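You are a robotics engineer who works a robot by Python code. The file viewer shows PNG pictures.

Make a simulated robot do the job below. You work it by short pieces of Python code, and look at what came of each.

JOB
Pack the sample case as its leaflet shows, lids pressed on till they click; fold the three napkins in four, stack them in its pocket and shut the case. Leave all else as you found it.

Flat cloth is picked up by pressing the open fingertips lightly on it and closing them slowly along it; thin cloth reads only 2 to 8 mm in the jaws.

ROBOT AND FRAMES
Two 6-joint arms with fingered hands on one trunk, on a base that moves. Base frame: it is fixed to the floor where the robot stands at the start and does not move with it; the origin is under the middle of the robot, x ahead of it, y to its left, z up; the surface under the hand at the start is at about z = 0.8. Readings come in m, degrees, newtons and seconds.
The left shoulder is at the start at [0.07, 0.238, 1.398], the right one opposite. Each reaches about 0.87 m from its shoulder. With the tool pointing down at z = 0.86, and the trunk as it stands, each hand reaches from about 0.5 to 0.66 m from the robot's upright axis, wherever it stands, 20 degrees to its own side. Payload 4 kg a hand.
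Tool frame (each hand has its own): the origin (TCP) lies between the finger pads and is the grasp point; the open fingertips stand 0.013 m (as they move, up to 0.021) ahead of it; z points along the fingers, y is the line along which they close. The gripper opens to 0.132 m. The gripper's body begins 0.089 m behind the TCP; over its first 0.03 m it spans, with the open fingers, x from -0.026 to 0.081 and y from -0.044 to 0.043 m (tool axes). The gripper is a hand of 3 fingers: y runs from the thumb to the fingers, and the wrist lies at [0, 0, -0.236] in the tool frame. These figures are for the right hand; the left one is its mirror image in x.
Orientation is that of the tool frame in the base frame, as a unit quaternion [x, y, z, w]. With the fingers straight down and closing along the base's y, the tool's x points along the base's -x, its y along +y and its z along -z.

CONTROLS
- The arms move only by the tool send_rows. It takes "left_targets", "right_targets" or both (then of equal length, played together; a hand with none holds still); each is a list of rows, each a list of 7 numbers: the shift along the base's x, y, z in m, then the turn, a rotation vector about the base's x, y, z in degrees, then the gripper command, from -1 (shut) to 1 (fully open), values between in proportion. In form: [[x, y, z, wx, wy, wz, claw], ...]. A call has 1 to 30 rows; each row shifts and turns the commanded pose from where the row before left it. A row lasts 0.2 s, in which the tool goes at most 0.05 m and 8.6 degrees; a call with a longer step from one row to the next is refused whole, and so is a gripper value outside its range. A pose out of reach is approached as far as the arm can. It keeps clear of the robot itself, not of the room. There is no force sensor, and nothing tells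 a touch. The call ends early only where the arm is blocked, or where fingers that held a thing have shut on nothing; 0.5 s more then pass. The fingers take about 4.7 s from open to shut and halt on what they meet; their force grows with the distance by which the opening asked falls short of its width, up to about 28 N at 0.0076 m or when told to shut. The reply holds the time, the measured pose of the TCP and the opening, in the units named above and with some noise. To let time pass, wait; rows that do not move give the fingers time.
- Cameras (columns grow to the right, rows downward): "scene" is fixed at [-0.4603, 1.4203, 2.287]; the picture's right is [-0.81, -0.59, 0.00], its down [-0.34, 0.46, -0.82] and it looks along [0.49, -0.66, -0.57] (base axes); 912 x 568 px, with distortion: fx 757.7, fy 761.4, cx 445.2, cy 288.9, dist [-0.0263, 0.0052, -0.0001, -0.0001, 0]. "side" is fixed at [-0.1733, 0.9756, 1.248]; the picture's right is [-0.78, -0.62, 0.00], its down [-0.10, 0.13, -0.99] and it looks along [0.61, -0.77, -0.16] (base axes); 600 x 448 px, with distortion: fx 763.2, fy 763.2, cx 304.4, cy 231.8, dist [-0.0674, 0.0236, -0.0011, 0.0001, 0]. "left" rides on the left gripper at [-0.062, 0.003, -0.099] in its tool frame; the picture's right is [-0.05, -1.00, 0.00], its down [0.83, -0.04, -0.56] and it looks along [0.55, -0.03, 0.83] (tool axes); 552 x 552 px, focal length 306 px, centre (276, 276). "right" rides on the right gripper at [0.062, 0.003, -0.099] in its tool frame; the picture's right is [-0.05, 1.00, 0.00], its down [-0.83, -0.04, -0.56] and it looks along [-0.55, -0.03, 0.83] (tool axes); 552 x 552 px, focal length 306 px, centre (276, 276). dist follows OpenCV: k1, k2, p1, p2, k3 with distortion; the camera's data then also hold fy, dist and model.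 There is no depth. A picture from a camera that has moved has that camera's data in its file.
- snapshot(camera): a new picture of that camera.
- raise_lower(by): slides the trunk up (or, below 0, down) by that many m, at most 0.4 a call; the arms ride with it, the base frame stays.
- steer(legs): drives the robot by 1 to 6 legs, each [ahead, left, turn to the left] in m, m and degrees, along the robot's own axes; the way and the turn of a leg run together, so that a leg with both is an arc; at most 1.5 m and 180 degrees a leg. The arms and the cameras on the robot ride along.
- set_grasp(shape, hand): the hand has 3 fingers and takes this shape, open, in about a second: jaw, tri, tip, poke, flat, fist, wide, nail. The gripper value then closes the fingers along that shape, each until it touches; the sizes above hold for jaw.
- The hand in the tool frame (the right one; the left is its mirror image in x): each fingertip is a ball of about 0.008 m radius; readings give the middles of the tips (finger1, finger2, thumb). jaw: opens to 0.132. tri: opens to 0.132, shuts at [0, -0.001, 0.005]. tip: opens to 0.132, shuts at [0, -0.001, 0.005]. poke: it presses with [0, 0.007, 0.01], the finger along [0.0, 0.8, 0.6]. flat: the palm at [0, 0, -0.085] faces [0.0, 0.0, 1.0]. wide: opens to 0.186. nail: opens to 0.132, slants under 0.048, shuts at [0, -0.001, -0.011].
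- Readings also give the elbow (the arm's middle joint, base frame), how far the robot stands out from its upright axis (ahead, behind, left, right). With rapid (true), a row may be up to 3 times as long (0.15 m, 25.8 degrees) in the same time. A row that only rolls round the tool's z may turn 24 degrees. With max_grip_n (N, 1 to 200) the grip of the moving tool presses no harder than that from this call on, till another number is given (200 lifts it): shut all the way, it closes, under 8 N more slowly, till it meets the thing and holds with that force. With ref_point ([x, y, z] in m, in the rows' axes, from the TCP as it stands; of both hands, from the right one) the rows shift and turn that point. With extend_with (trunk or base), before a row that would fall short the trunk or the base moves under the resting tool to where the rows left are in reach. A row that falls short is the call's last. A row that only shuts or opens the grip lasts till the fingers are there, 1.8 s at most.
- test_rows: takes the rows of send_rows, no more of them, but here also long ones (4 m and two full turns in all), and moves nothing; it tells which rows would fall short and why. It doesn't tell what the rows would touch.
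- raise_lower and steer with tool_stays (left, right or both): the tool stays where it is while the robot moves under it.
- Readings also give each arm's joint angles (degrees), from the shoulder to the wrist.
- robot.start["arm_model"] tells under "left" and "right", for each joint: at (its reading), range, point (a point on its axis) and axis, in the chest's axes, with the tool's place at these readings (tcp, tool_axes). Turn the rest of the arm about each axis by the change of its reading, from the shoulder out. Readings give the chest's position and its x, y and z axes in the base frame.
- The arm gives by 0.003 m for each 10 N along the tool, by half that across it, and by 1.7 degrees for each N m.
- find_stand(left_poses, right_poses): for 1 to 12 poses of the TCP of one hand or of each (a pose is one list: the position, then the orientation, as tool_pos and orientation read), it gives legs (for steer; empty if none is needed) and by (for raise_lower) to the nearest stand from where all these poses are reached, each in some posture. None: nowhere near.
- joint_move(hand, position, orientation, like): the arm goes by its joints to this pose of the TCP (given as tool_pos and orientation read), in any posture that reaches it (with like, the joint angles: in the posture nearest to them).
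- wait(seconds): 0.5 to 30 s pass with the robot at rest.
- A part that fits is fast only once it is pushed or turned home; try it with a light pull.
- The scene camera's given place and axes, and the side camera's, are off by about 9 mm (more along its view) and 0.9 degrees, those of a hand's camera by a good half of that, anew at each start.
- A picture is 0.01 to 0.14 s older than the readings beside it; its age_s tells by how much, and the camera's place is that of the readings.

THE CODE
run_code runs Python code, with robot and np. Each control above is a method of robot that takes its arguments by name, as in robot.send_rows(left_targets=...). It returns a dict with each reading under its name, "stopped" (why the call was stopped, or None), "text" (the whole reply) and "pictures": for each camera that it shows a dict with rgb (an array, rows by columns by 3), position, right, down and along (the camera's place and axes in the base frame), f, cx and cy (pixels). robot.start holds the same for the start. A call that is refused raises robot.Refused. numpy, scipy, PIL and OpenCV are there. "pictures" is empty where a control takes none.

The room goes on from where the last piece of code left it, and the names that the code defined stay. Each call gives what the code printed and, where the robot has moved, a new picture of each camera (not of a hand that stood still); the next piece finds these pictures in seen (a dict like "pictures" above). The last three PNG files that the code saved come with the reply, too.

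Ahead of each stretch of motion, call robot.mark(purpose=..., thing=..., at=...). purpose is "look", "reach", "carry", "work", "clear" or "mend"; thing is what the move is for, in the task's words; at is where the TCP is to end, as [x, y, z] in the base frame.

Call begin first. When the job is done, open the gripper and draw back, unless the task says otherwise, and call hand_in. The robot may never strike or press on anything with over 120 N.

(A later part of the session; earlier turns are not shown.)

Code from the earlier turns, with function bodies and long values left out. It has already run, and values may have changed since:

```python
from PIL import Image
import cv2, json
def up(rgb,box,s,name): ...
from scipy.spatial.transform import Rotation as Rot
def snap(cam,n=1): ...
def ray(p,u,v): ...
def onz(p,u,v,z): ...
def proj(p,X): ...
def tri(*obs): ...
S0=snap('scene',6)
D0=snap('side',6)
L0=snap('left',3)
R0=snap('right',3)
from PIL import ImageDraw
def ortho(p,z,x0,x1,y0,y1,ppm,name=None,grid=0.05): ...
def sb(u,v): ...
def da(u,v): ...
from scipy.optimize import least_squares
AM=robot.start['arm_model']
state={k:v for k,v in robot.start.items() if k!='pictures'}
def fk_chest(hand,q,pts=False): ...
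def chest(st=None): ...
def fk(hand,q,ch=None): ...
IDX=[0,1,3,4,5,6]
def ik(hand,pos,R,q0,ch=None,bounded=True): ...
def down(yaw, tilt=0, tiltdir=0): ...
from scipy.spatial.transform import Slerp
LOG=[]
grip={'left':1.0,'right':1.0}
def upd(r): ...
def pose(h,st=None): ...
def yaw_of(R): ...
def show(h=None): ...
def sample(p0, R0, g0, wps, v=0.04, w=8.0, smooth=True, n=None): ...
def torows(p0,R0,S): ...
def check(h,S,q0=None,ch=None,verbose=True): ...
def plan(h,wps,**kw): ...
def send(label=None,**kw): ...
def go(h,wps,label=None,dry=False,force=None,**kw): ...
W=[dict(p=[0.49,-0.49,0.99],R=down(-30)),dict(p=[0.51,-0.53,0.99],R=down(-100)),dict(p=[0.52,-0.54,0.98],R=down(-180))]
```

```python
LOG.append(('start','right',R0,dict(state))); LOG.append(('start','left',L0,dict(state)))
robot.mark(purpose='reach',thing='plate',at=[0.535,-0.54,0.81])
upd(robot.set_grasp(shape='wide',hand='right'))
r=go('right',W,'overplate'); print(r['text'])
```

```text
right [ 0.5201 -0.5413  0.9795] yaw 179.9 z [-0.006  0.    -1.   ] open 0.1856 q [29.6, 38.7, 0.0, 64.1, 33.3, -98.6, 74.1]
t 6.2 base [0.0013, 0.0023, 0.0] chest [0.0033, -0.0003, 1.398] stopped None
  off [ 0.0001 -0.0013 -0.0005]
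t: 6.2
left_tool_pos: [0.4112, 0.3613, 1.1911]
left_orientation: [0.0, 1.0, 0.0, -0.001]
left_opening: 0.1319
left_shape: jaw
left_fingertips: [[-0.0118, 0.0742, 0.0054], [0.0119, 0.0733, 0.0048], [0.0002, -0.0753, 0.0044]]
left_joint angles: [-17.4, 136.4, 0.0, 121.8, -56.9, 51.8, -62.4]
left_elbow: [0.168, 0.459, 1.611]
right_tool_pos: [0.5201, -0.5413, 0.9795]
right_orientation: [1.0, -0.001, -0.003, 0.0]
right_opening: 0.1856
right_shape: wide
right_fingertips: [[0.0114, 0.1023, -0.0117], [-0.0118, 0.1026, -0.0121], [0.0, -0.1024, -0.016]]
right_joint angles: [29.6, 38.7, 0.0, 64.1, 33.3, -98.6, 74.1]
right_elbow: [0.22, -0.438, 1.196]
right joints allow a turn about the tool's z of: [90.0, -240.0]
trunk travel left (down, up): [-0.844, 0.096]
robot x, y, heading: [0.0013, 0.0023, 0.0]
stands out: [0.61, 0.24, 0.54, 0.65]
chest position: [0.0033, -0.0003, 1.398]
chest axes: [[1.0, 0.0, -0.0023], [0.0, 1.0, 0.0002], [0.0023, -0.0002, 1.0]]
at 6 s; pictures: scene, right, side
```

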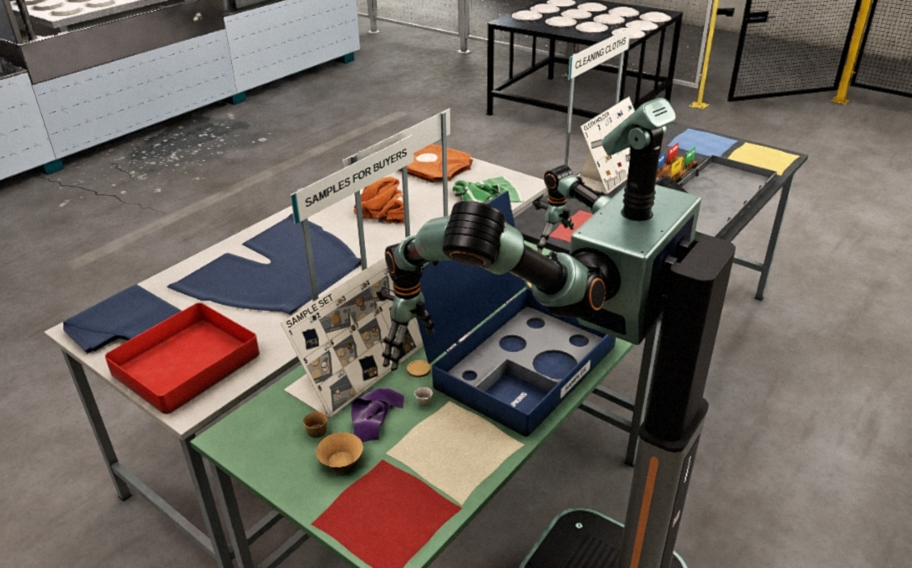

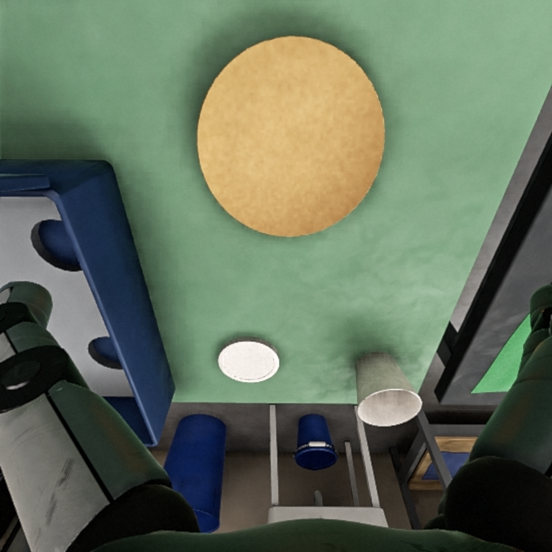

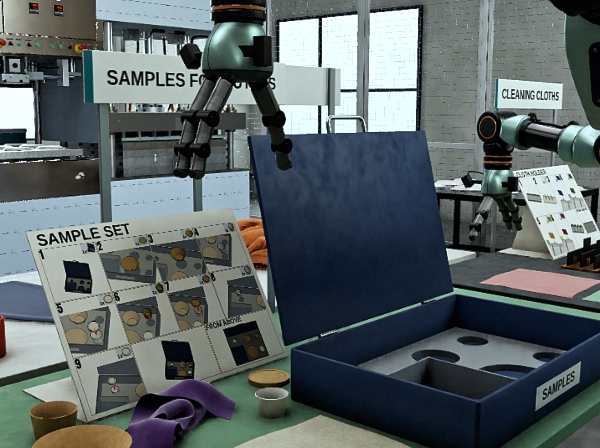

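```python
from scipy.ndimage import map_coordinates, gaussian_filter
R1=snap('right',3); LOG[-3:]=[x for x in LOG[-3:] if x[1]!='right']+[('overplate','right',R1,dict(state))]
def circ(c,r,n=72,a0=0,a1=360):
    a=np.radians(np.linspace(a0,a1,n,endpoint=False)); return np.stack([c[0]+r*np.cos(a),c[1]+r*np.sin(a),np.full(n,c[2])],1)
def edges(p,c,r,w=5,n=72,a0=0,a1=360,sign=0,minstr=3):
    X=circ(c,r,n,a0,a1); uv=proj(p,X); X2=circ(c,r,n,a0+.5,a1+.5); t=proj(p,X2)-uv; t/=np.linalg.norm(t,axis=1)[:,None]
    nn=np.stack([t[:,1],-t[:,0]],1); cc=proj(p,c)[0]; nn*=np.sign(((uv-cc)*nn).sum(1))[:,None]
    im=gaussian_filter(p['rgb'].astype(float),(0.7,0.7,0)); s=np.arange(-w,w+.01,.25); out=[]
    H,Wd=im.shape[:2]
    for q,m in zip(uv,nn):
        pts=q+s[:,None]*m
        if pts.min()<1 or pts[:,0].max()>Wd-2 or pts[:,1].max()>H-2: continue
        v=np.stack([map_coordinates(im[...,k],[pts[:,1],pts[:,0]],order=3,prefilter=False) for k in range(3)],1)
        g=np.gradient(v,axis=0)*4
        m_=np.linalg.norm(g,axis=1) if sign==0 else sign*g.sum(1)/1.7
        i=m_.argmax()
        if 0<i<len(s)-1 and m_[i]>minstr: out.append(pts[i])
    return np.array(out)
def fitc(obs,c0,r0,fixz=False,fixr=False):
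    def unpack(x):
        return np.array([x[0],x[1],c0[2] if fixz else x[2]]),(r0 if fixr else x[3])
    D=[np.array([ray(p,*q) for q in E]) for p,E in obs]
    def f(x):
        c,r=unpack(x); res=[]
        for (p,E),d in zip(obs,D):
            o=np.array(p['position']); X=o+d*((c[2]-o[2])/d[:,2])[:,None]
            res.append((np.linalg.norm(X[:,:2]-c[:2],axis=1)-r)*1000)
        return np.concatenate(res)
    s=least_squares(f,[*c0,r0],loss='soft_l1',f_scale=0.4,x_scale=1e-3); c,r=unpack(s.x)
    return c,r,float(np.median(np.abs(s.fun)))
def fit1(p,c,r,w=6,it=3,**kw):
    for i in range(it):
        E=edges(p,c,r,w=w if i==0 else max(2,w/2),**kw); c,r,e=fitc([(p,E)],c,r,fixz=True)
    return c,r,e,E
def draw(p,name,box=None,s=2,pts=(),curves=()):
    box=box or (0,0,p['rgb'].shape[1],p['rgb'].shape[0])
    I=Image.fromarray(p['rgb']).crop(box); I=I.resize((int(I.width*s),int(I.height*s)),Image.BICUBIC); d=ImageDraw.Draw(I)
    T=lambda q:((q[0]-box[0]+.5)*s-.5,(q[1]-box[1]+.5)*s-.5)
    for E in pts:
        for q in E: x,y=T(q); d.ellipse([x-1.5,y-1.5,x+1.5,y+1.5],fill=(255,0,0))
    for X in curves:
        uv=proj(p,X); d.line([T(q) for q in uv]+[T(uv[0])],fill=(0,255,255))
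    I.save(name)
def guess(p,pix,z):
    X=np.array([onz(p,u,v,z) for u,v in pix]); A=np.c_[2*X[:,:2],np.ones(len(X))]; b=(X[:,:2]**2).sum(1); s=np.linalg.lstsq(A,b,rcond=None)[0]
    return np.array([s[0],s[1],z]),np.sqrt(s[2]+s[0]**2+s[1]**2)
c,r_=guess(R0,[(33,187),(80,139),(199,235),(160,286)],.82); a0=fit1(R0,c,r_); print(a0[:3])
c,r_=guess(R1,[(197,137),(291,36),(385,136),(291,237)],.82); a1=fit1(R1,c,r_); print(a1[:3])
print('plate',fitc([(R0,a0[3]),(R1,a1[3])],a1[0],a1[1]))
c,r_=guess(R1,[(218,360),(248,341),(280,362),(250,383)],.81); a2=fit1(R1,c,r_,w=3); print('lid',a2[:3])
c,r_=guess(R1,[(357,409),(389,389),(422,405),(388,427)],.86); a3=fit1(R1,c,r_,w=3); print('cup',a3[:3])
print('cup base',guess(R1,[(356,368),(378,352),(402,364)],.80))
draw(R1,'a.png',(190,320,450,450),5)
draw(R1,'b.png',(170,10,410,260),4)
for z in (.8,): print([onz(R1,*q,z) for q in [(175,402),(415,403),(550,10),(112,163)]])
```

```text
(array([ 0.5348, -0.5352,  0.82  ]), np.float64(0.07379845743517513), 0.10959447207829764)
(array([ 0.5277, -0.5521,  0.82  ]), np.float64(0.0739862461442629), 0.0720840460065944)
plate (array([ 0.5269, -0.5511,  0.811 ]), np.float64(0.07648435101599153), 1.632432152246503)
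lid (array([ 0.2688, -0.4907,  0.81  ]), np.float64(0.03982264332071749), 0.011330736908971711)
cup (array([ 0.2366, -0.6622,  0.86  ]), np.float64(0.03845749013485251), 0.3172412091922913)
cup base (array([ 0.238 , -0.6663,  0.8   ]), np.float64(0.0310518241503037))
[array([ 0.1746, -0.3684,  0.8   ]), array([ 0.1525, -0.7323,  0.8   ]), array([ 0.6076, -0.735 ,  0.8   ]), array([ 0.5234, -0.3963,  0.8   ])]
at 6 s; pictures: a.png, b.png
```

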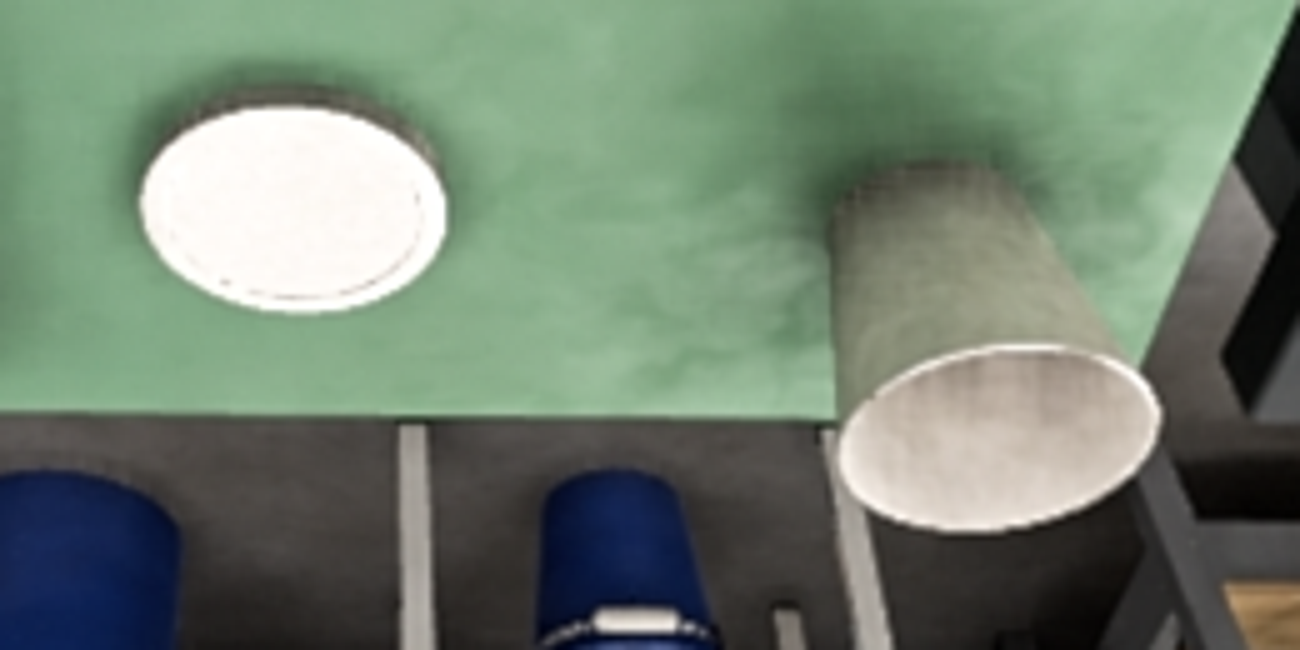

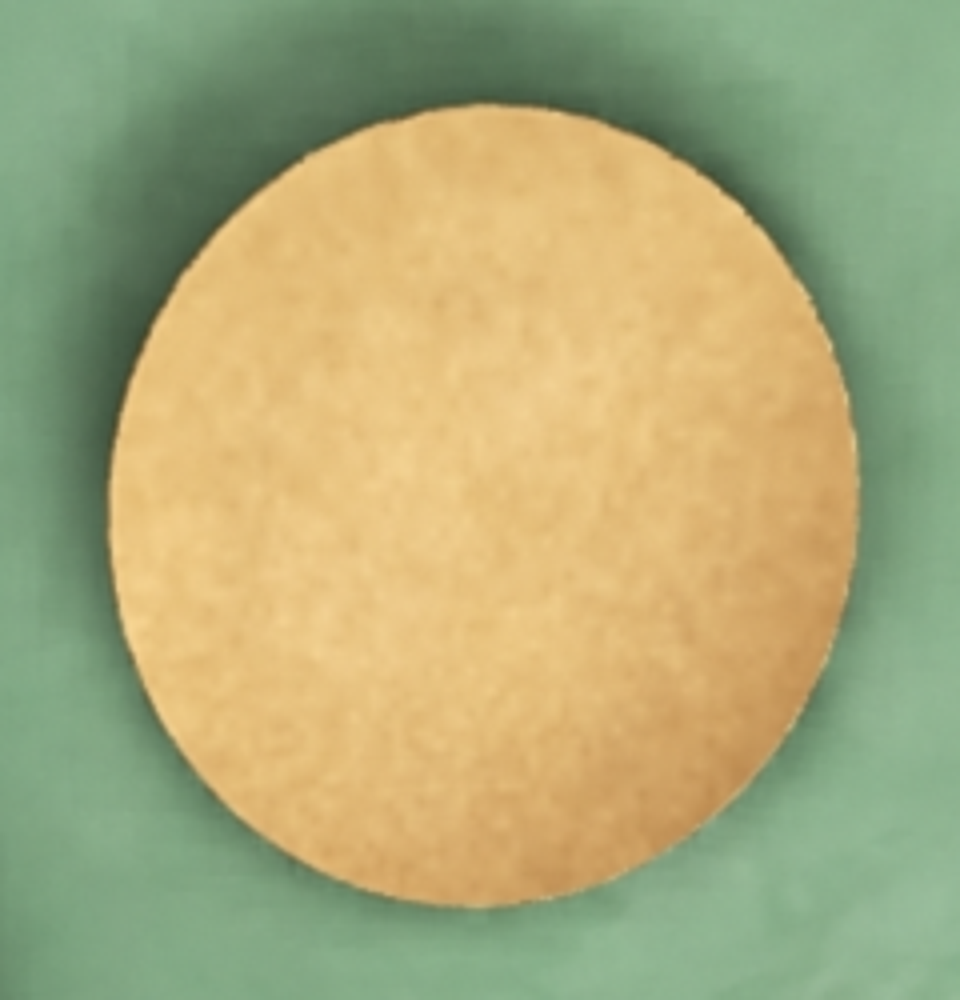

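```python
def snap(cam,n=3):
    ps=[robot.snapshot(camera=cam)['pictures'][cam] for i in range(n)]
    p=dict(ps[-1]); p['rgb']=np.clip(np.mean([q['rgb'].astype(np.float32) for q in ps],0)+.5,0,255).astype(np.uint8)
    for k in('position','right','down','along'): p[k]=np.mean([q[k] for q in ps],0)
    p['cam']=cam; p['state']=dict(state); return p
for p,c in((R0,'right'),(R1,'right'),(L0,'left'),(S0,'scene'),(D0,'side')): p['cam']=c
upd(robot.raise_lower(by=-0.07)); show('right')
R2=snap('right')
c,r_=a1[0],a1[1]; b2=fit1(R2,c,r_,w=10); print(b2[:3])
draw(R2,'a.png',s=2,pts=[b2[3]])
```

```text
right [ 0.5201 -0.5415  0.9104] yaw -180.0 z [-0.006 -0.    -1.   ] open 0.1856 q [29.7, 38.7, 0.0, 64.1, 33.3, -98.8, 74.0]
t 7.6 base [0.0013, 0.0023, 0.0] chest [0.0028, -0.0005, 1.3279] stopped None
(array([ 0.5291, -0.5521,  0.82  ]), np.float64(0.07308210159760116), 0.08078886659124845)
at 8 s; pictures: scene, right, left, side, a.png
```

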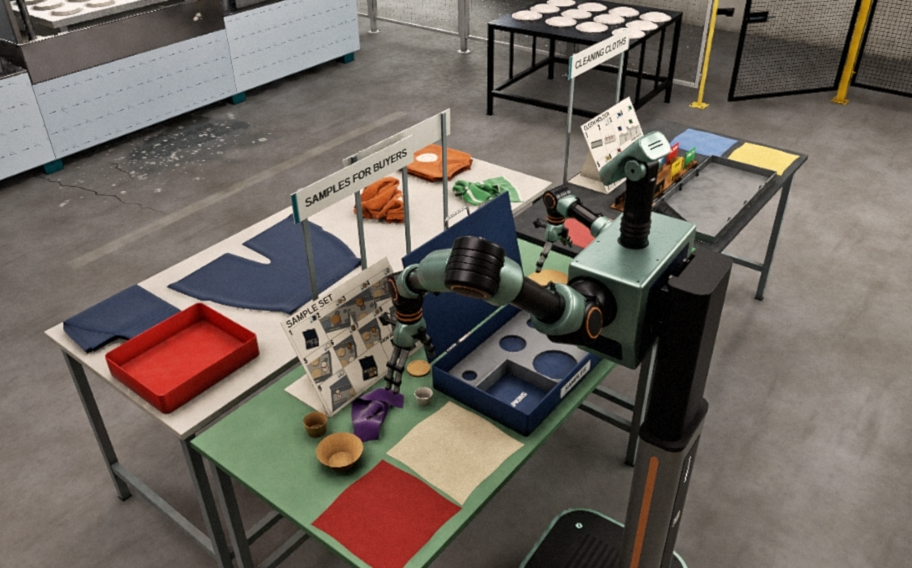

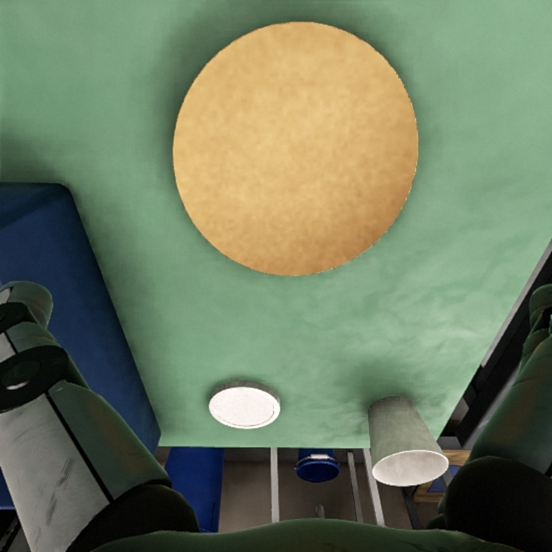

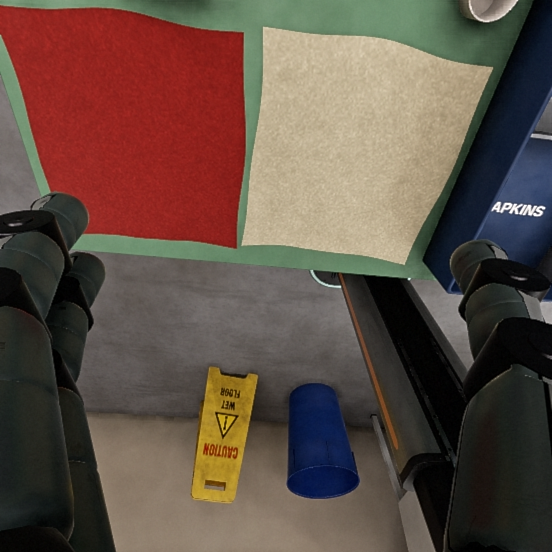

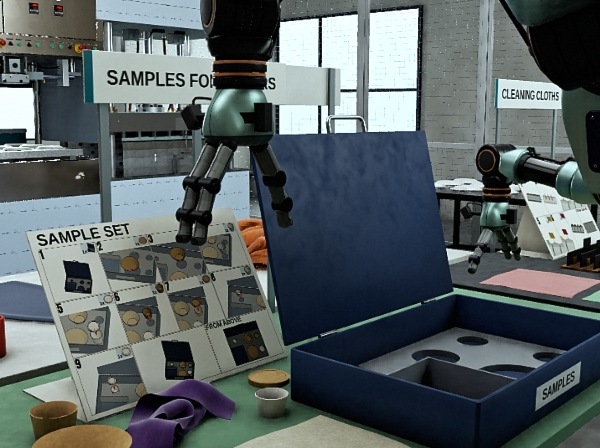

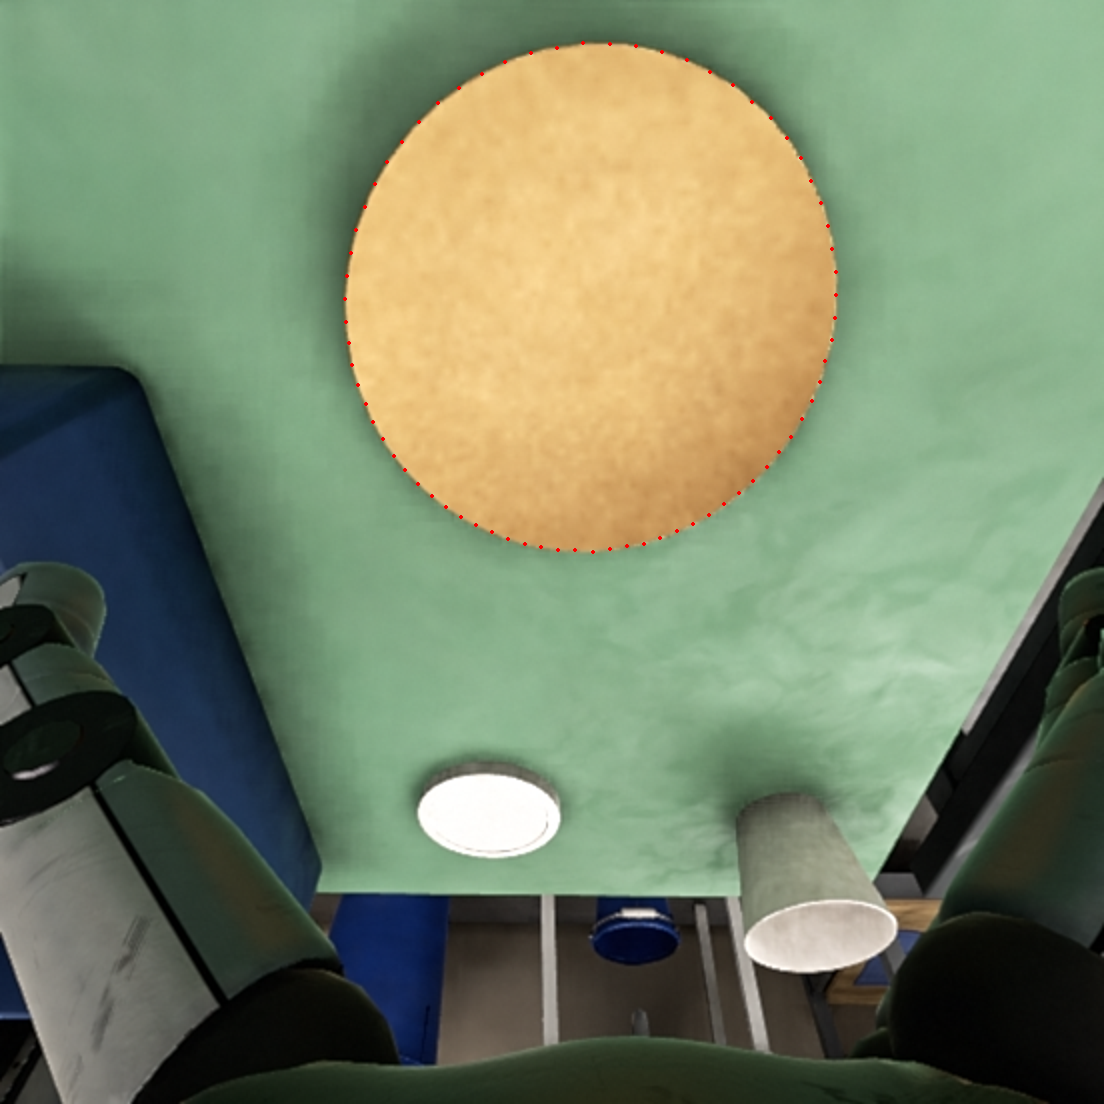

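```python
CAL={c:np.zeros(6) for c in('left','right','scene','side')}
def cor(p,x=None):
    if p.get('cor'): p=p['raw']
    x=CAL[p['cam']] if x is None else x
    Rc=np.stack([p['right'],p['down'],p['along']],1); U,_,Vt=np.linalg.svd(Rc); Rc=U@Vt
    q=dict(p); q['position']=np.array(p['position'])+Rc@x[:3]/1000
    R2_=Rc@Rot.from_rotvec(np.radians(x[3:6])).as_matrix(); q['right'],q['down'],q['along']=R2_.T; q['cor']=True; q['raw']=p; return q
def raw(p): return p['raw'] if p.get('cor') else p
def camrays(p,E):
    E=np.atleast_2d(np.array(E,float)); fx=p['f']; fy=p.get('fy',fx)
    if 'dist' in p:
        K=np.array([[fx,0,p['cx']],[0,fy,p['cy']],[0,0,1]]); xy=cv2.undistortPoints(E[:,None,:],K,np.array(p['dist'],float))[:,0]
    else: xy=(E-[p['cx'],p['cy']])/[fx,fy]
    return np.c_[xy,np.ones(len(E))]
CIR={}; COBS=[]; PTS={}; POBS=[]; ZPRI={}
def addc(name,p,E,c=None,r=None,sig=0.4):
    if name not in CIR: CIR[name]=np.r_[c,r]
    COBS.append((name,raw(p),np.array(E),camrays(p,E),sig))
def addp(name,p,u,v,sig=1.0):
    POBS.append((name,raw(p),np.array([u,v],float),sig))
    ob=[(cor(o[1]),*o[2]) for o in POBS if o[0]==name]
    if len(ob)>1: PTS[name]=tri(*ob)[0]
def BA(verbose=True):
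    cams=list(CAL); cn=list(CIR); pn=list(PTS)
    pics={}
    for o in COBS+POBS: pics.setdefault(id(o[1]),o[1])
    hid=[k for k,p in pics.items() if p['cam'] in('left','right')]
    x0=np.r_[np.concatenate([CAL[c] for c in cams]),np.concatenate([CIR[n]*1000 for n in cn]),np.concatenate([PTS[n]*1000 for n in pn]+[np.zeros(0)]),np.zeros(6*len(hid))]
    def un(x):
        i=24; C={n:x[i+4*j:i+4*j+4]/1000 for j,n in enumerate(cn)}; i+=4*len(cn)
        P={n:x[i+3*j:i+3*j+3]/1000 for j,n in enumerate(pn)}; i+=3*len(pn)
        H={k:x[i+6*j:i+6*j+6] for j,k in enumerate(hid)}
        return {c:x[6*j:6*j+6] for j,c in enumerate(cams)},C,P,H
    def f(x,parts=False):
        K,C,P,H=un(x); cp={k:cor(p,K[p['cam']]+H.get(k,0)) for k,p in pics.items()}; res=[]; lab=[]
        for n,p,E,d,sig in COBS:
            q=cp[id(p)]; c=C[n]; D=d@np.stack([q['right'],q['down'],q['along']]); o=q['position']
            X=o+D*((c[2]-o[2])/D[:,2])[:,None]; v=X[:,:2]-c[:2]; L=np.linalg.norm(v,axis=1); v/=L[:,None]
            Y=np.c_[c[:2]+v*c[3],np.full(len(v),c[2])]; a=proj(q,Y); t=proj(q,Y+1e-4*np.c_[-v[:,1],v[:,0],0*L])-a; t/=np.linalg.norm(t,axis=1)[:,None]
            e=(E-a)[:,0]*t[:,1]-(E-a)[:,1]*t[:,0]; res.append(e/sig*min(1,np.sqrt(16/len(e)))); lab.append((n,p['cam'],round(float(np.median(np.abs(e))),2)))
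        for n,p,uv,sig in POBS:
            if n in P: e=proj(cp[id(p)],P[n])[0]-uv; res.append(e/sig); lab.append((n,p['cam'],e.round(1)))
        for c in cams: res.append(K[c]/(np.array([4,4,4,.4,.4,.4]) if c in('left','right') else np.array([8,8,15,.7,.7,.7]))*.7)
        for k in hid: res.append(H[k]/np.array([.5,.5,.5,.08,.08,.08]))
        for n,(z,s) in ZPRI.items():
            if n in C or n in P: res.append([((C[n] if n in C else P[n])[2]-z)/s])
        return lab if parts else np.concatenate(res)
    s=least_squares(f,x0,loss='soft_l1',f_scale=1.5,max_nfev=40)
    K,C,P,H=un(s.x); CAL.update(K); CIR.update(C); PTS.update(P)
    sd=np.sqrt(np.diag(np.linalg.pinv(s.jac.T@s.jac))); Ks,Cs,Ps,_=un(sd)
    if verbose:
        for c in cams: print(c,CAL[c].round(2),'+-',Ks[c].round(2))
        for n in cn: print(n,CIR[n].round(4),'+-',(Cs[n]*1000).round(1))
        for n in pn: print(n,PTS[n].round(4),'+-',(Ps[n]*1000).round(1))
        if verbose>1: print(f(s.x,True))
addc('plate',R0,a0[3],a0[0],a0[1]); addc('plate',R1,a1[3]); addc('plate',R2,b2[3])
addc('wlid',R1,a2[3],a2[0],a2[1]); addc('wcup',R1,a3[3],a3[0],a3[1],sig=.8)
c,r_=guess(R2,[(208,408),(244,386),(280,409),(246,428)],.81); b3=fit1(R2,c,r_,w=3); addc('wlid',R2,b3[3])
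c,r_=guess(R2,[(372,470),(410,450),(448,465),(405,486)],.86); b4=fit1(R2,c,r_,w=3); addc('wcup',R2,b4[3],sig=.8)
BA(2)
draw(R0,'a.png',(270,40,552,290),4)
draw(R1,'b.png',(0,140,200,460),3.5)
```

```text
left [0. 0. 0. 0. 0. 0.] +- [5.71 5.71 5.71 0.57 0.57 0.57]
right [-4.85 -4.77 -2.94  0.04 -0.26 -0.01] +- [1.46 3.8  5.38 0.17 0.34 0.48]
scene [ 0.  0.  0. -0. -0. -0.] +- [11.43 11.43 21.43  1.    1.    1.  ]
side [-0.  0. -0.  0. -0.  0.] +- [11.43 11.43 21.43  1.    1.    1.  ]
plate [ 0.5323 -0.5468  0.8108  0.0765] +- [1.  1.  6.9 0.8]
wlid [ 0.2624 -0.4827  0.7985  0.0415] +- [3.6 2.5 7.3 0.5]
wcup [ 0.2391 -0.6578  0.8566  0.0387] +- [4.7 3.6 7.1 0.6]
[('plate', 'right', 0.11), ('plate', 'right', 0.13), ('plate', 'right', 0.14), ('wlid', 'right', 0.05), ('wcup', 'right', 0.19), ('wlid', 'right', 0.07), ('wcup', 'right', 0.21)]
at 8 s; pictures: a.png, b.png
```

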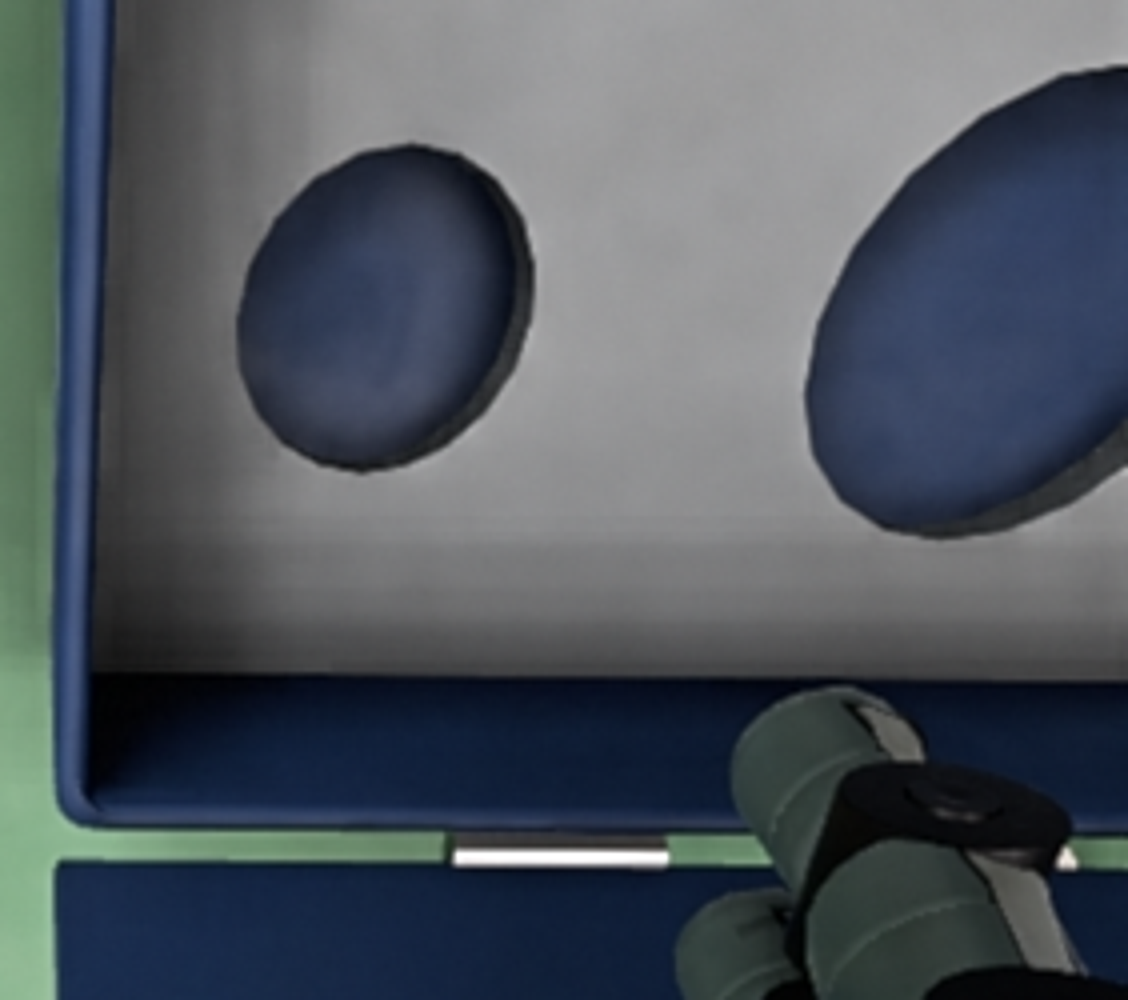

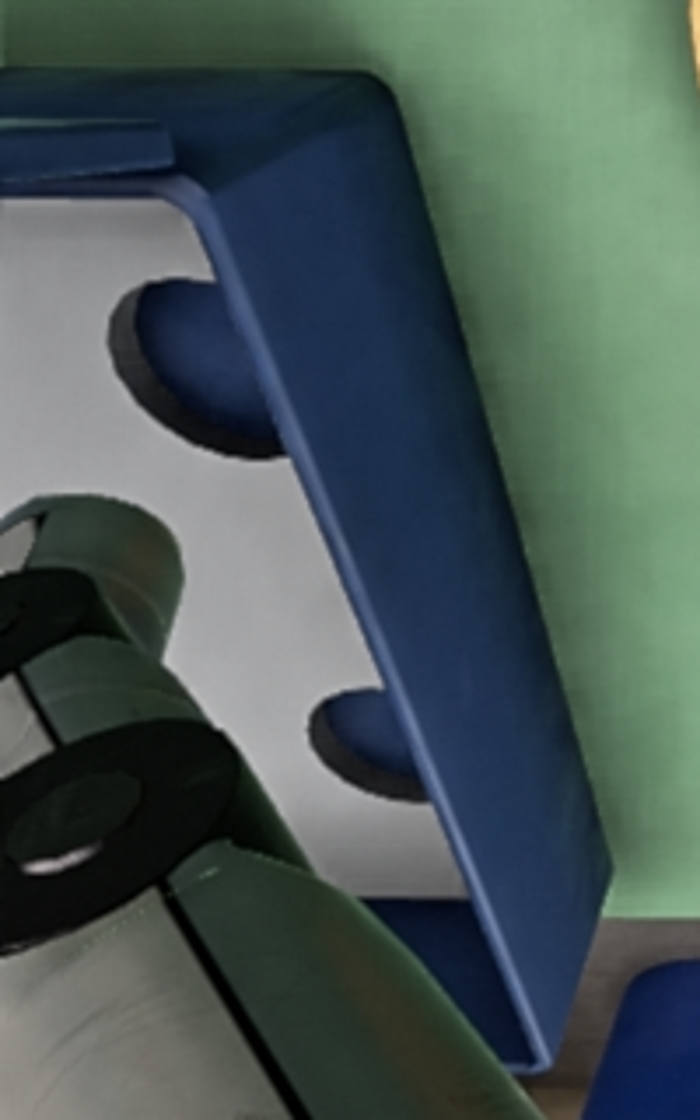

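```python
def tips(h,st):
    p,R=pose(h,st); return [p+R@np.array(t) for t in st[h+'_fingertips']]
def sphere_outline(p,c,r,n=40):
    o=np.array(p['position']); d=c-o; L=np.linalg.norm(d); d/=L; a=np.cross(d,[0,0,1.]); a/=np.linalg.norm(a); b=np.cross(d,a)
    t=np.linspace(0,2*np.pi,n,endpoint=False); rr=r*np.sqrt(1-(r/L)**2); cc=c-d*r*r/L
    return cc+rr*(np.outer(np.cos(t),a)+np.outer(np.sin(t),b))
st0={k:v for k,v in robot.start.items() if k!='pictures'}
R0['state']=st0; L0['state']=st0; R1['state']=[x for x in LOG if x[0]=='overplate'][-1][3]
def tipfig(p,h,boxes,name,s=7):
    ims=[]
    for b in boxes:
        draw(cor(p),'t.png',b,s,curves=[sphere_outline(cor(p),t,0.008) for t in tips(h,p['state'])]); ims.append(np.array(Image.open('t.png')))
    Image.fromarray(np.hstack(ims)).save(name)
import os
tipfig(R0,'right',[(70,230,170,330),(425,200,525,300)],'a.png')
tipfig(R2,'right',[(0,260,100,360),(452,260,552,360)],'b.png')
tipfig(L0,'left',[(20,185,120,285),(435,220,535,320)],'c.png')
os.remove('t.png')
```

```text
at 8 s; pictures: a.png, b.png, c.png
```

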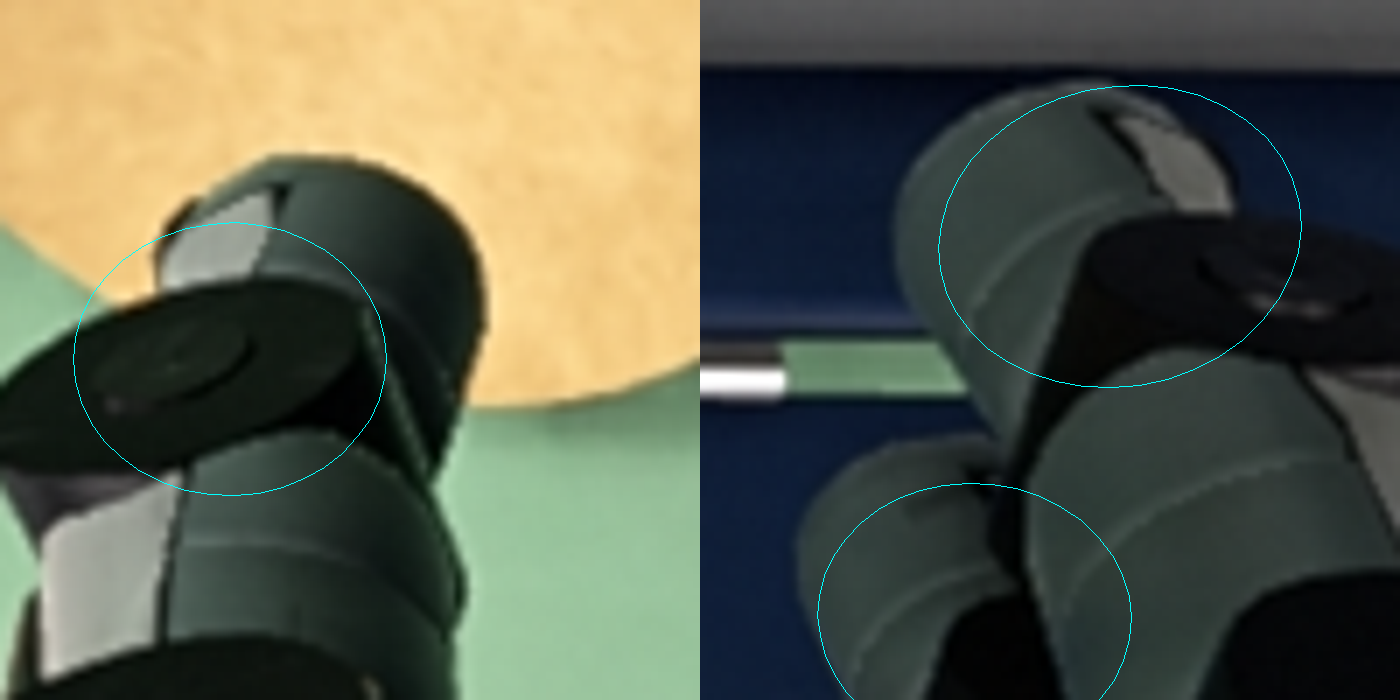

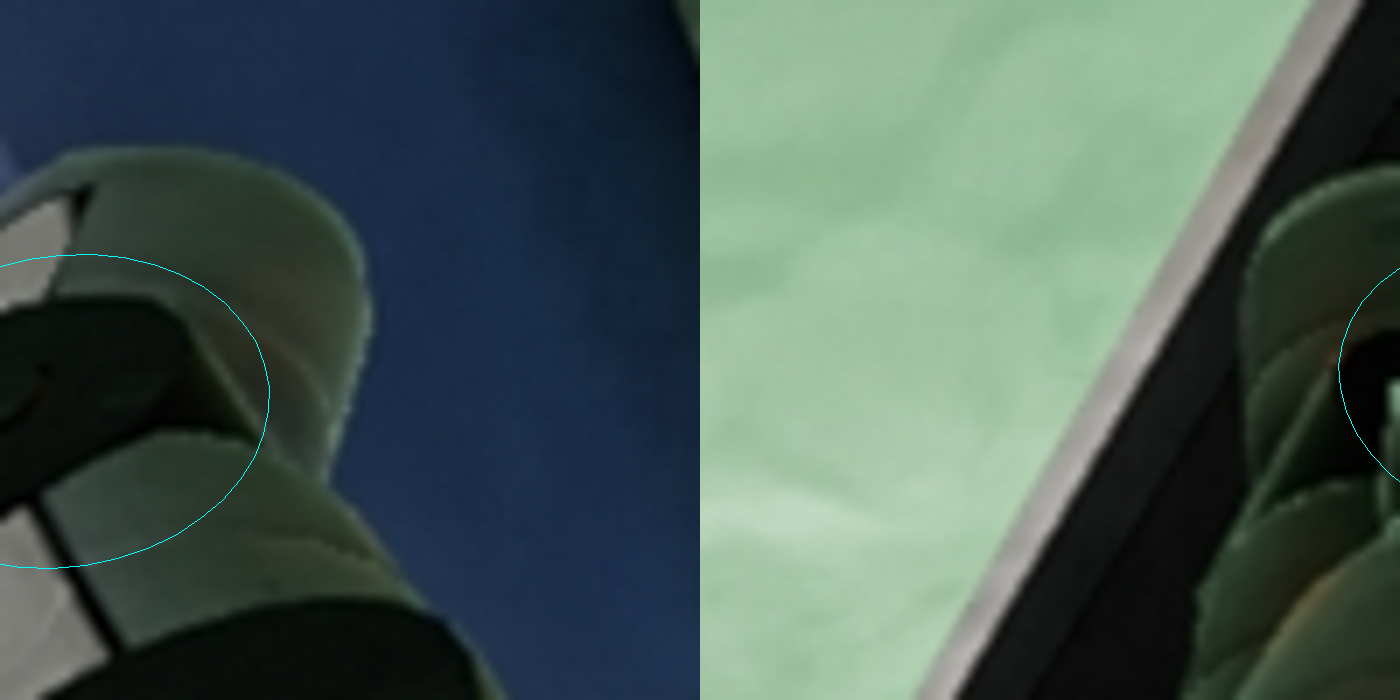

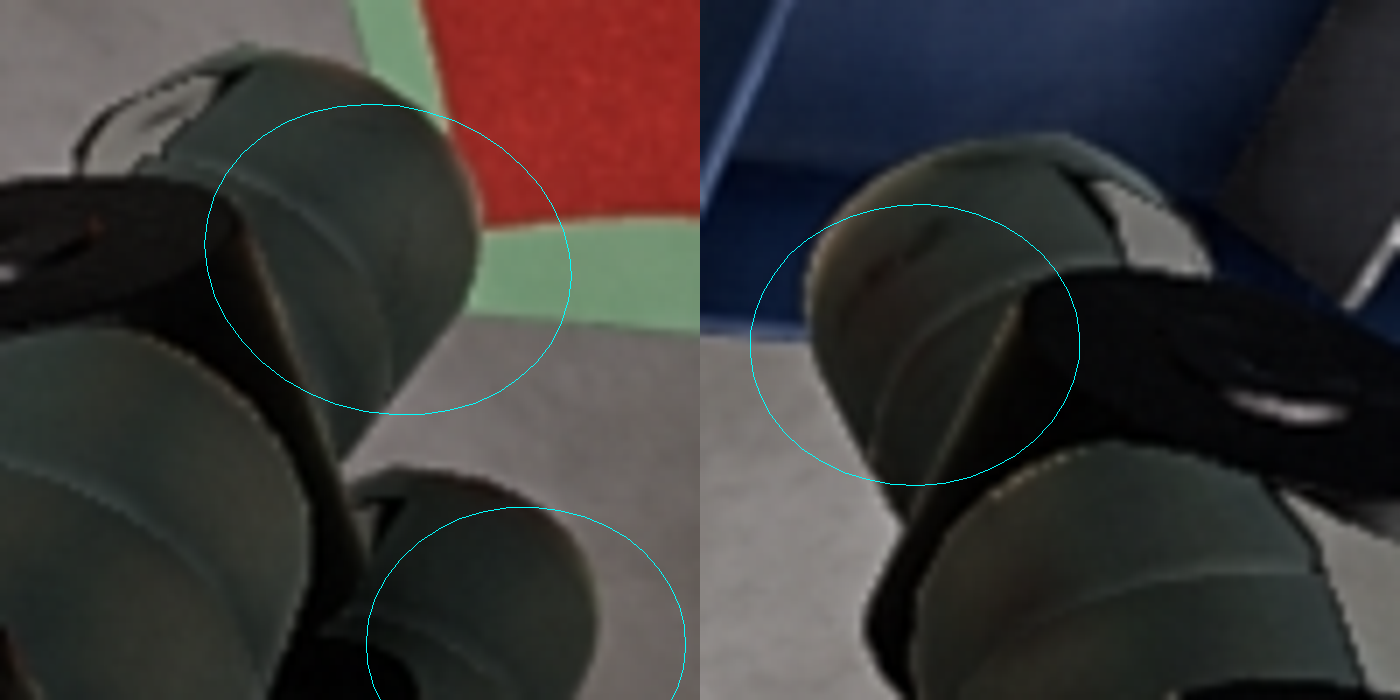

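```python
L1=snap('left'); S1=snap('scene',4); D1=snap('side',4)
TOBS=[]
def addt(p,h,i,u,v,r,sig): TOBS.append((raw(p),tips(h,p['state'])[i],(u,v),r,sig))
for i,u,v,r_,s in[(2,139.1,272.4,.008,.8),(2,115.3,251.4,.010,1.5),(0,452.4,231,.008,.8),(0,479.6,211.4,.009,1.2),(1,438.4,277.4,.008,.8),(1,461.7,262,.009,1.2)]: addt(R0,'right',i,u,v,r_,s)
for i,u,v,r_,s in[(2,52.7,303.9,.008,1.2),(0,528.9,302.4,.008,1.2)]: addt(R2,'right',i,u,v,r_,s)
for i,u,v,r_,s in[(0,88.1,218.9,.008,.8),(0,56.7,192,.009,1.2),(1,104.9,272.4,.008,.8),(1,79.6,251.4,.009,1.2),(2,449.6,261,.008,.8),(2,481.7,238.6,.010,1.5)]: addt(L0,'left',i,u,v,r_,s)
def BA(verbose=True):
    cams=list(CAL); cn=[n for n in CIR if any(o[0]==n for o in COBS)]; pn=list(PTS)
    pics={}
    for o in COBS+POBS: pics.setdefault(id(o[1]),o[1])
    hid=[k for k,p in pics.items() if p['cam'] in('left','right')]
    x0=np.r_[np.concatenate([CAL[c] for c in cams]),np.concatenate([CIR[n]*1000 for n in cn]),np.concatenate([PTS[n]*1000 for n in pn]+[np.zeros(0)]),np.zeros(6*len(hid))]
    def un(x):
        i=24; C={n:x[i+4*j:i+4*j+4]/1000 for j,n in enumerate(cn)}; i+=4*len(cn)
        P={n:x[i+3*j:i+3*j+3]/1000 for j,n in enumerate(pn)}; i+=3*len(pn)
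        H={k:x[i+6*j:i+6*j+6] for j,k in enumerate(hid)}
        return {c:x[6*j:6*j+6] for j,c in enumerate(cams)},C,P,H
    cache={}
    def cc(k,p,x):
        key=(k,x.tobytes())
        if key not in cache: cache[key]=cor(p,x)
        return cache[key],key
    def f(x,parts=False):
        K,C,P,H=un(x); cp={k:cc(k,p,K[p['cam']]+H.get(k,0)) for k,p in pics.items()}; res=[]; lab=[]
        for j,(n,p,E,d,sig) in enumerate(COBS):
            q,key=cp[id(p)]; c=C[n]; key=(j,key,c.tobytes())
            if key not in cache:
                D=d@np.stack([q['right'],q['down'],q['along']]); o=q['position']
                X=o+D*((c[2]-o[2])/D[:,2])[:,None]; v=X[:,:2]-c[:2]; L=np.linalg.norm(v,axis=1); v/=L[:,None]
                Y=np.c_[c[:2]+v*c[3],np.full(len(v),c[2])]; a=proj(q,Y); t=proj(q,Y+1e-4*np.c_[-v[:,1],v[:,0],0*L])-a; t/=np.linalg.norm(t,axis=1)[:,None]
                cache[key]=(E-a)[:,0]*t[:,1]-(E-a)[:,1]*t[:,0]
            e=cache[key]; res.append(e/sig*min(1,np.sqrt(16/len(e))))
            if parts: lab.append((n,p['cam'],round(float(np.median(np.abs(e))),2)))
        for n,p,uv,sig in POBS:
            if n in P:
                e=proj(cp[id(p)][0],P[n])[0]-uv; res.append(e/sig)
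                if parts: lab.append((n,p['cam'],e.round(1)))
        for p,c,uv,r,sig in TOBS:
            q=cc(-id(p),p,K[p['cam']])[0]; d=ray(q,*uv); w=c-q['position']; e=(np.linalg.norm(w-d*(w@d))-r)*1000; res.append([e/sig])
            if parts: lab.append(('tip',p['cam'],round(e,1)))
        for c in cams: res.append(K[c]/(np.array([5,5,8,.5,.5,.5]) if c in('left','right') else np.array([9,9,18,.9,.9,.9])))
        for k in hid: res.append(H[k]/np.array([.5,.5,.5,.08,.08,.08]))
        for n,(z,s) in ZPRI.items():
            if n in C or n in P: res.append([((C[n] if n in C else P[n])[2]-z)/s])
        for grp in SAMEZ:
            zs=np.array([(C[n] if n in C else P[n])[2] for n in grp if n in C or n in P]); res.append((zs-zs.mean())/0.0005)
        return lab if parts else np.concatenate(res)
    s=least_squares(f,x0,loss='soft_l1',f_scale=1.5,max_nfev=30,ftol=1e-5)
    K,C,P,H=un(s.x); CAL.update(K); CIR.update(C); PTS.update(P)
    sd=np.sqrt(np.diag(np.linalg.pinv(s.jac.T@s.jac))); Ks,Cs,Ps,_=un(sd)
    if verbose:
        for c in cams: print(c,CAL[c].round(2),'+-',Ks[c].round(2))
        for n in cn: print(n,CIR[n].round(4),'+-',(Cs[n]*1000).round(1))
        for n in pn: print(n,PTS[n].round(4),'+-',(Ps[n]*1000).round(1))
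        if verbose>1: print(f(s.x,True))
SAMEZ=[['hk','hb','hw','hp','hs'],['b_fr','b_nr','b_nl','b_fl','r_fr','r_nr','r_fl']]
def addg(name,p,pix,z,w=3,sig=.5,**kw):
    q=cor(p); c,r=guess(q,pix,z); c,r,e,E=fit1(q,c,r,w=w,**kw); addc(name,p,E,c,r,sig); print(name,p['cam'],c,round(r,4),round(e,2),len(E)); return E
Ea=addg('hk',R0,[(329.3,122),(372,76),(403.3,110),(360,157.5)],.815,sign=1)
Eb=addg('hb',R0,[(471.5,138),(504,173.7),(510,72),(548,56.5)],.815,sign=1)
E1=addg('hk',S0,[sb(866,432),sb(888,419),sb(911,432),sb(888,445)],.815,w=2,sign=1)
E2=addg('hb',S0,[sb(797,483),sb(831,463),sb(866,484),sb(831,504)],.815,w=2,sign=1)
E3=addg('hw',S0,[sb(973,477),sb(997,462),sb(1022,477),sb(997,492)],.815,w=2,sign=1)
E4=addg('hp',S0,[sb(881,533),sb(935,499),sb(992,535),sb(905,560)],.815,w=2,sign=1,a0=-100,a1=100)
E5=addg('hs',S0,[sb(704,563),sb(723,550),sb(743,563),sb(723,576)],.815,w=2,sign=1)
E6=addg('hk',D0,[da(1142,401),da(1181,390),da(1221,402),da(1181,413)],.815,w=2,sign=1)
c1=lambda u,v:(u/3.5-.36,140+v/3.5-.36)
addc('hk',R1,[c1(*q) for q in[(160,281),(122,300),(108,340),(121,381),(160,421),(205,447),(260,460)]],sig=.8)
addc('hw',R1,[c1(*q) for q in[(365,688),(325,699),(308,727),(322,760),(360,786),(415,801)]],sig=.8)
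draw(S0,'a.png',(440,300,620,400),7,pts=[E1,E2,E3,E4,E5])
draw(L0,'b.png',(0,0,552,280),2.5); draw(L1,'c.png',(0,0,552,280),2.5)
```

```text
hk right [ 0.4534 -0.3181  0.815 ] 0.0288 0.01 72
hb right [ 0.4612 -0.1909  0.815 ] 0.0416 0.18 44
hk scene [ 0.446  -0.2947  0.815 ] 0.0283 0.05 72
hb scene [ 0.4508 -0.1646  0.815 ] 0.0416 0.05 72
hw scene [ 0.2929 -0.2978  0.815 ] 0.0298 0.1 72
hp scene [ 0.2972 -0.1577  0.815 ] 0.0651 1.06 72
hs scene [0.4733 0.0351 0.815 ] 0.0218 0.01 72
hk side [ 0.4389 -0.2992  0.815 ] 0.0285 0.02 72
at 8 s; pictures: a.png, b.png, c.png
```

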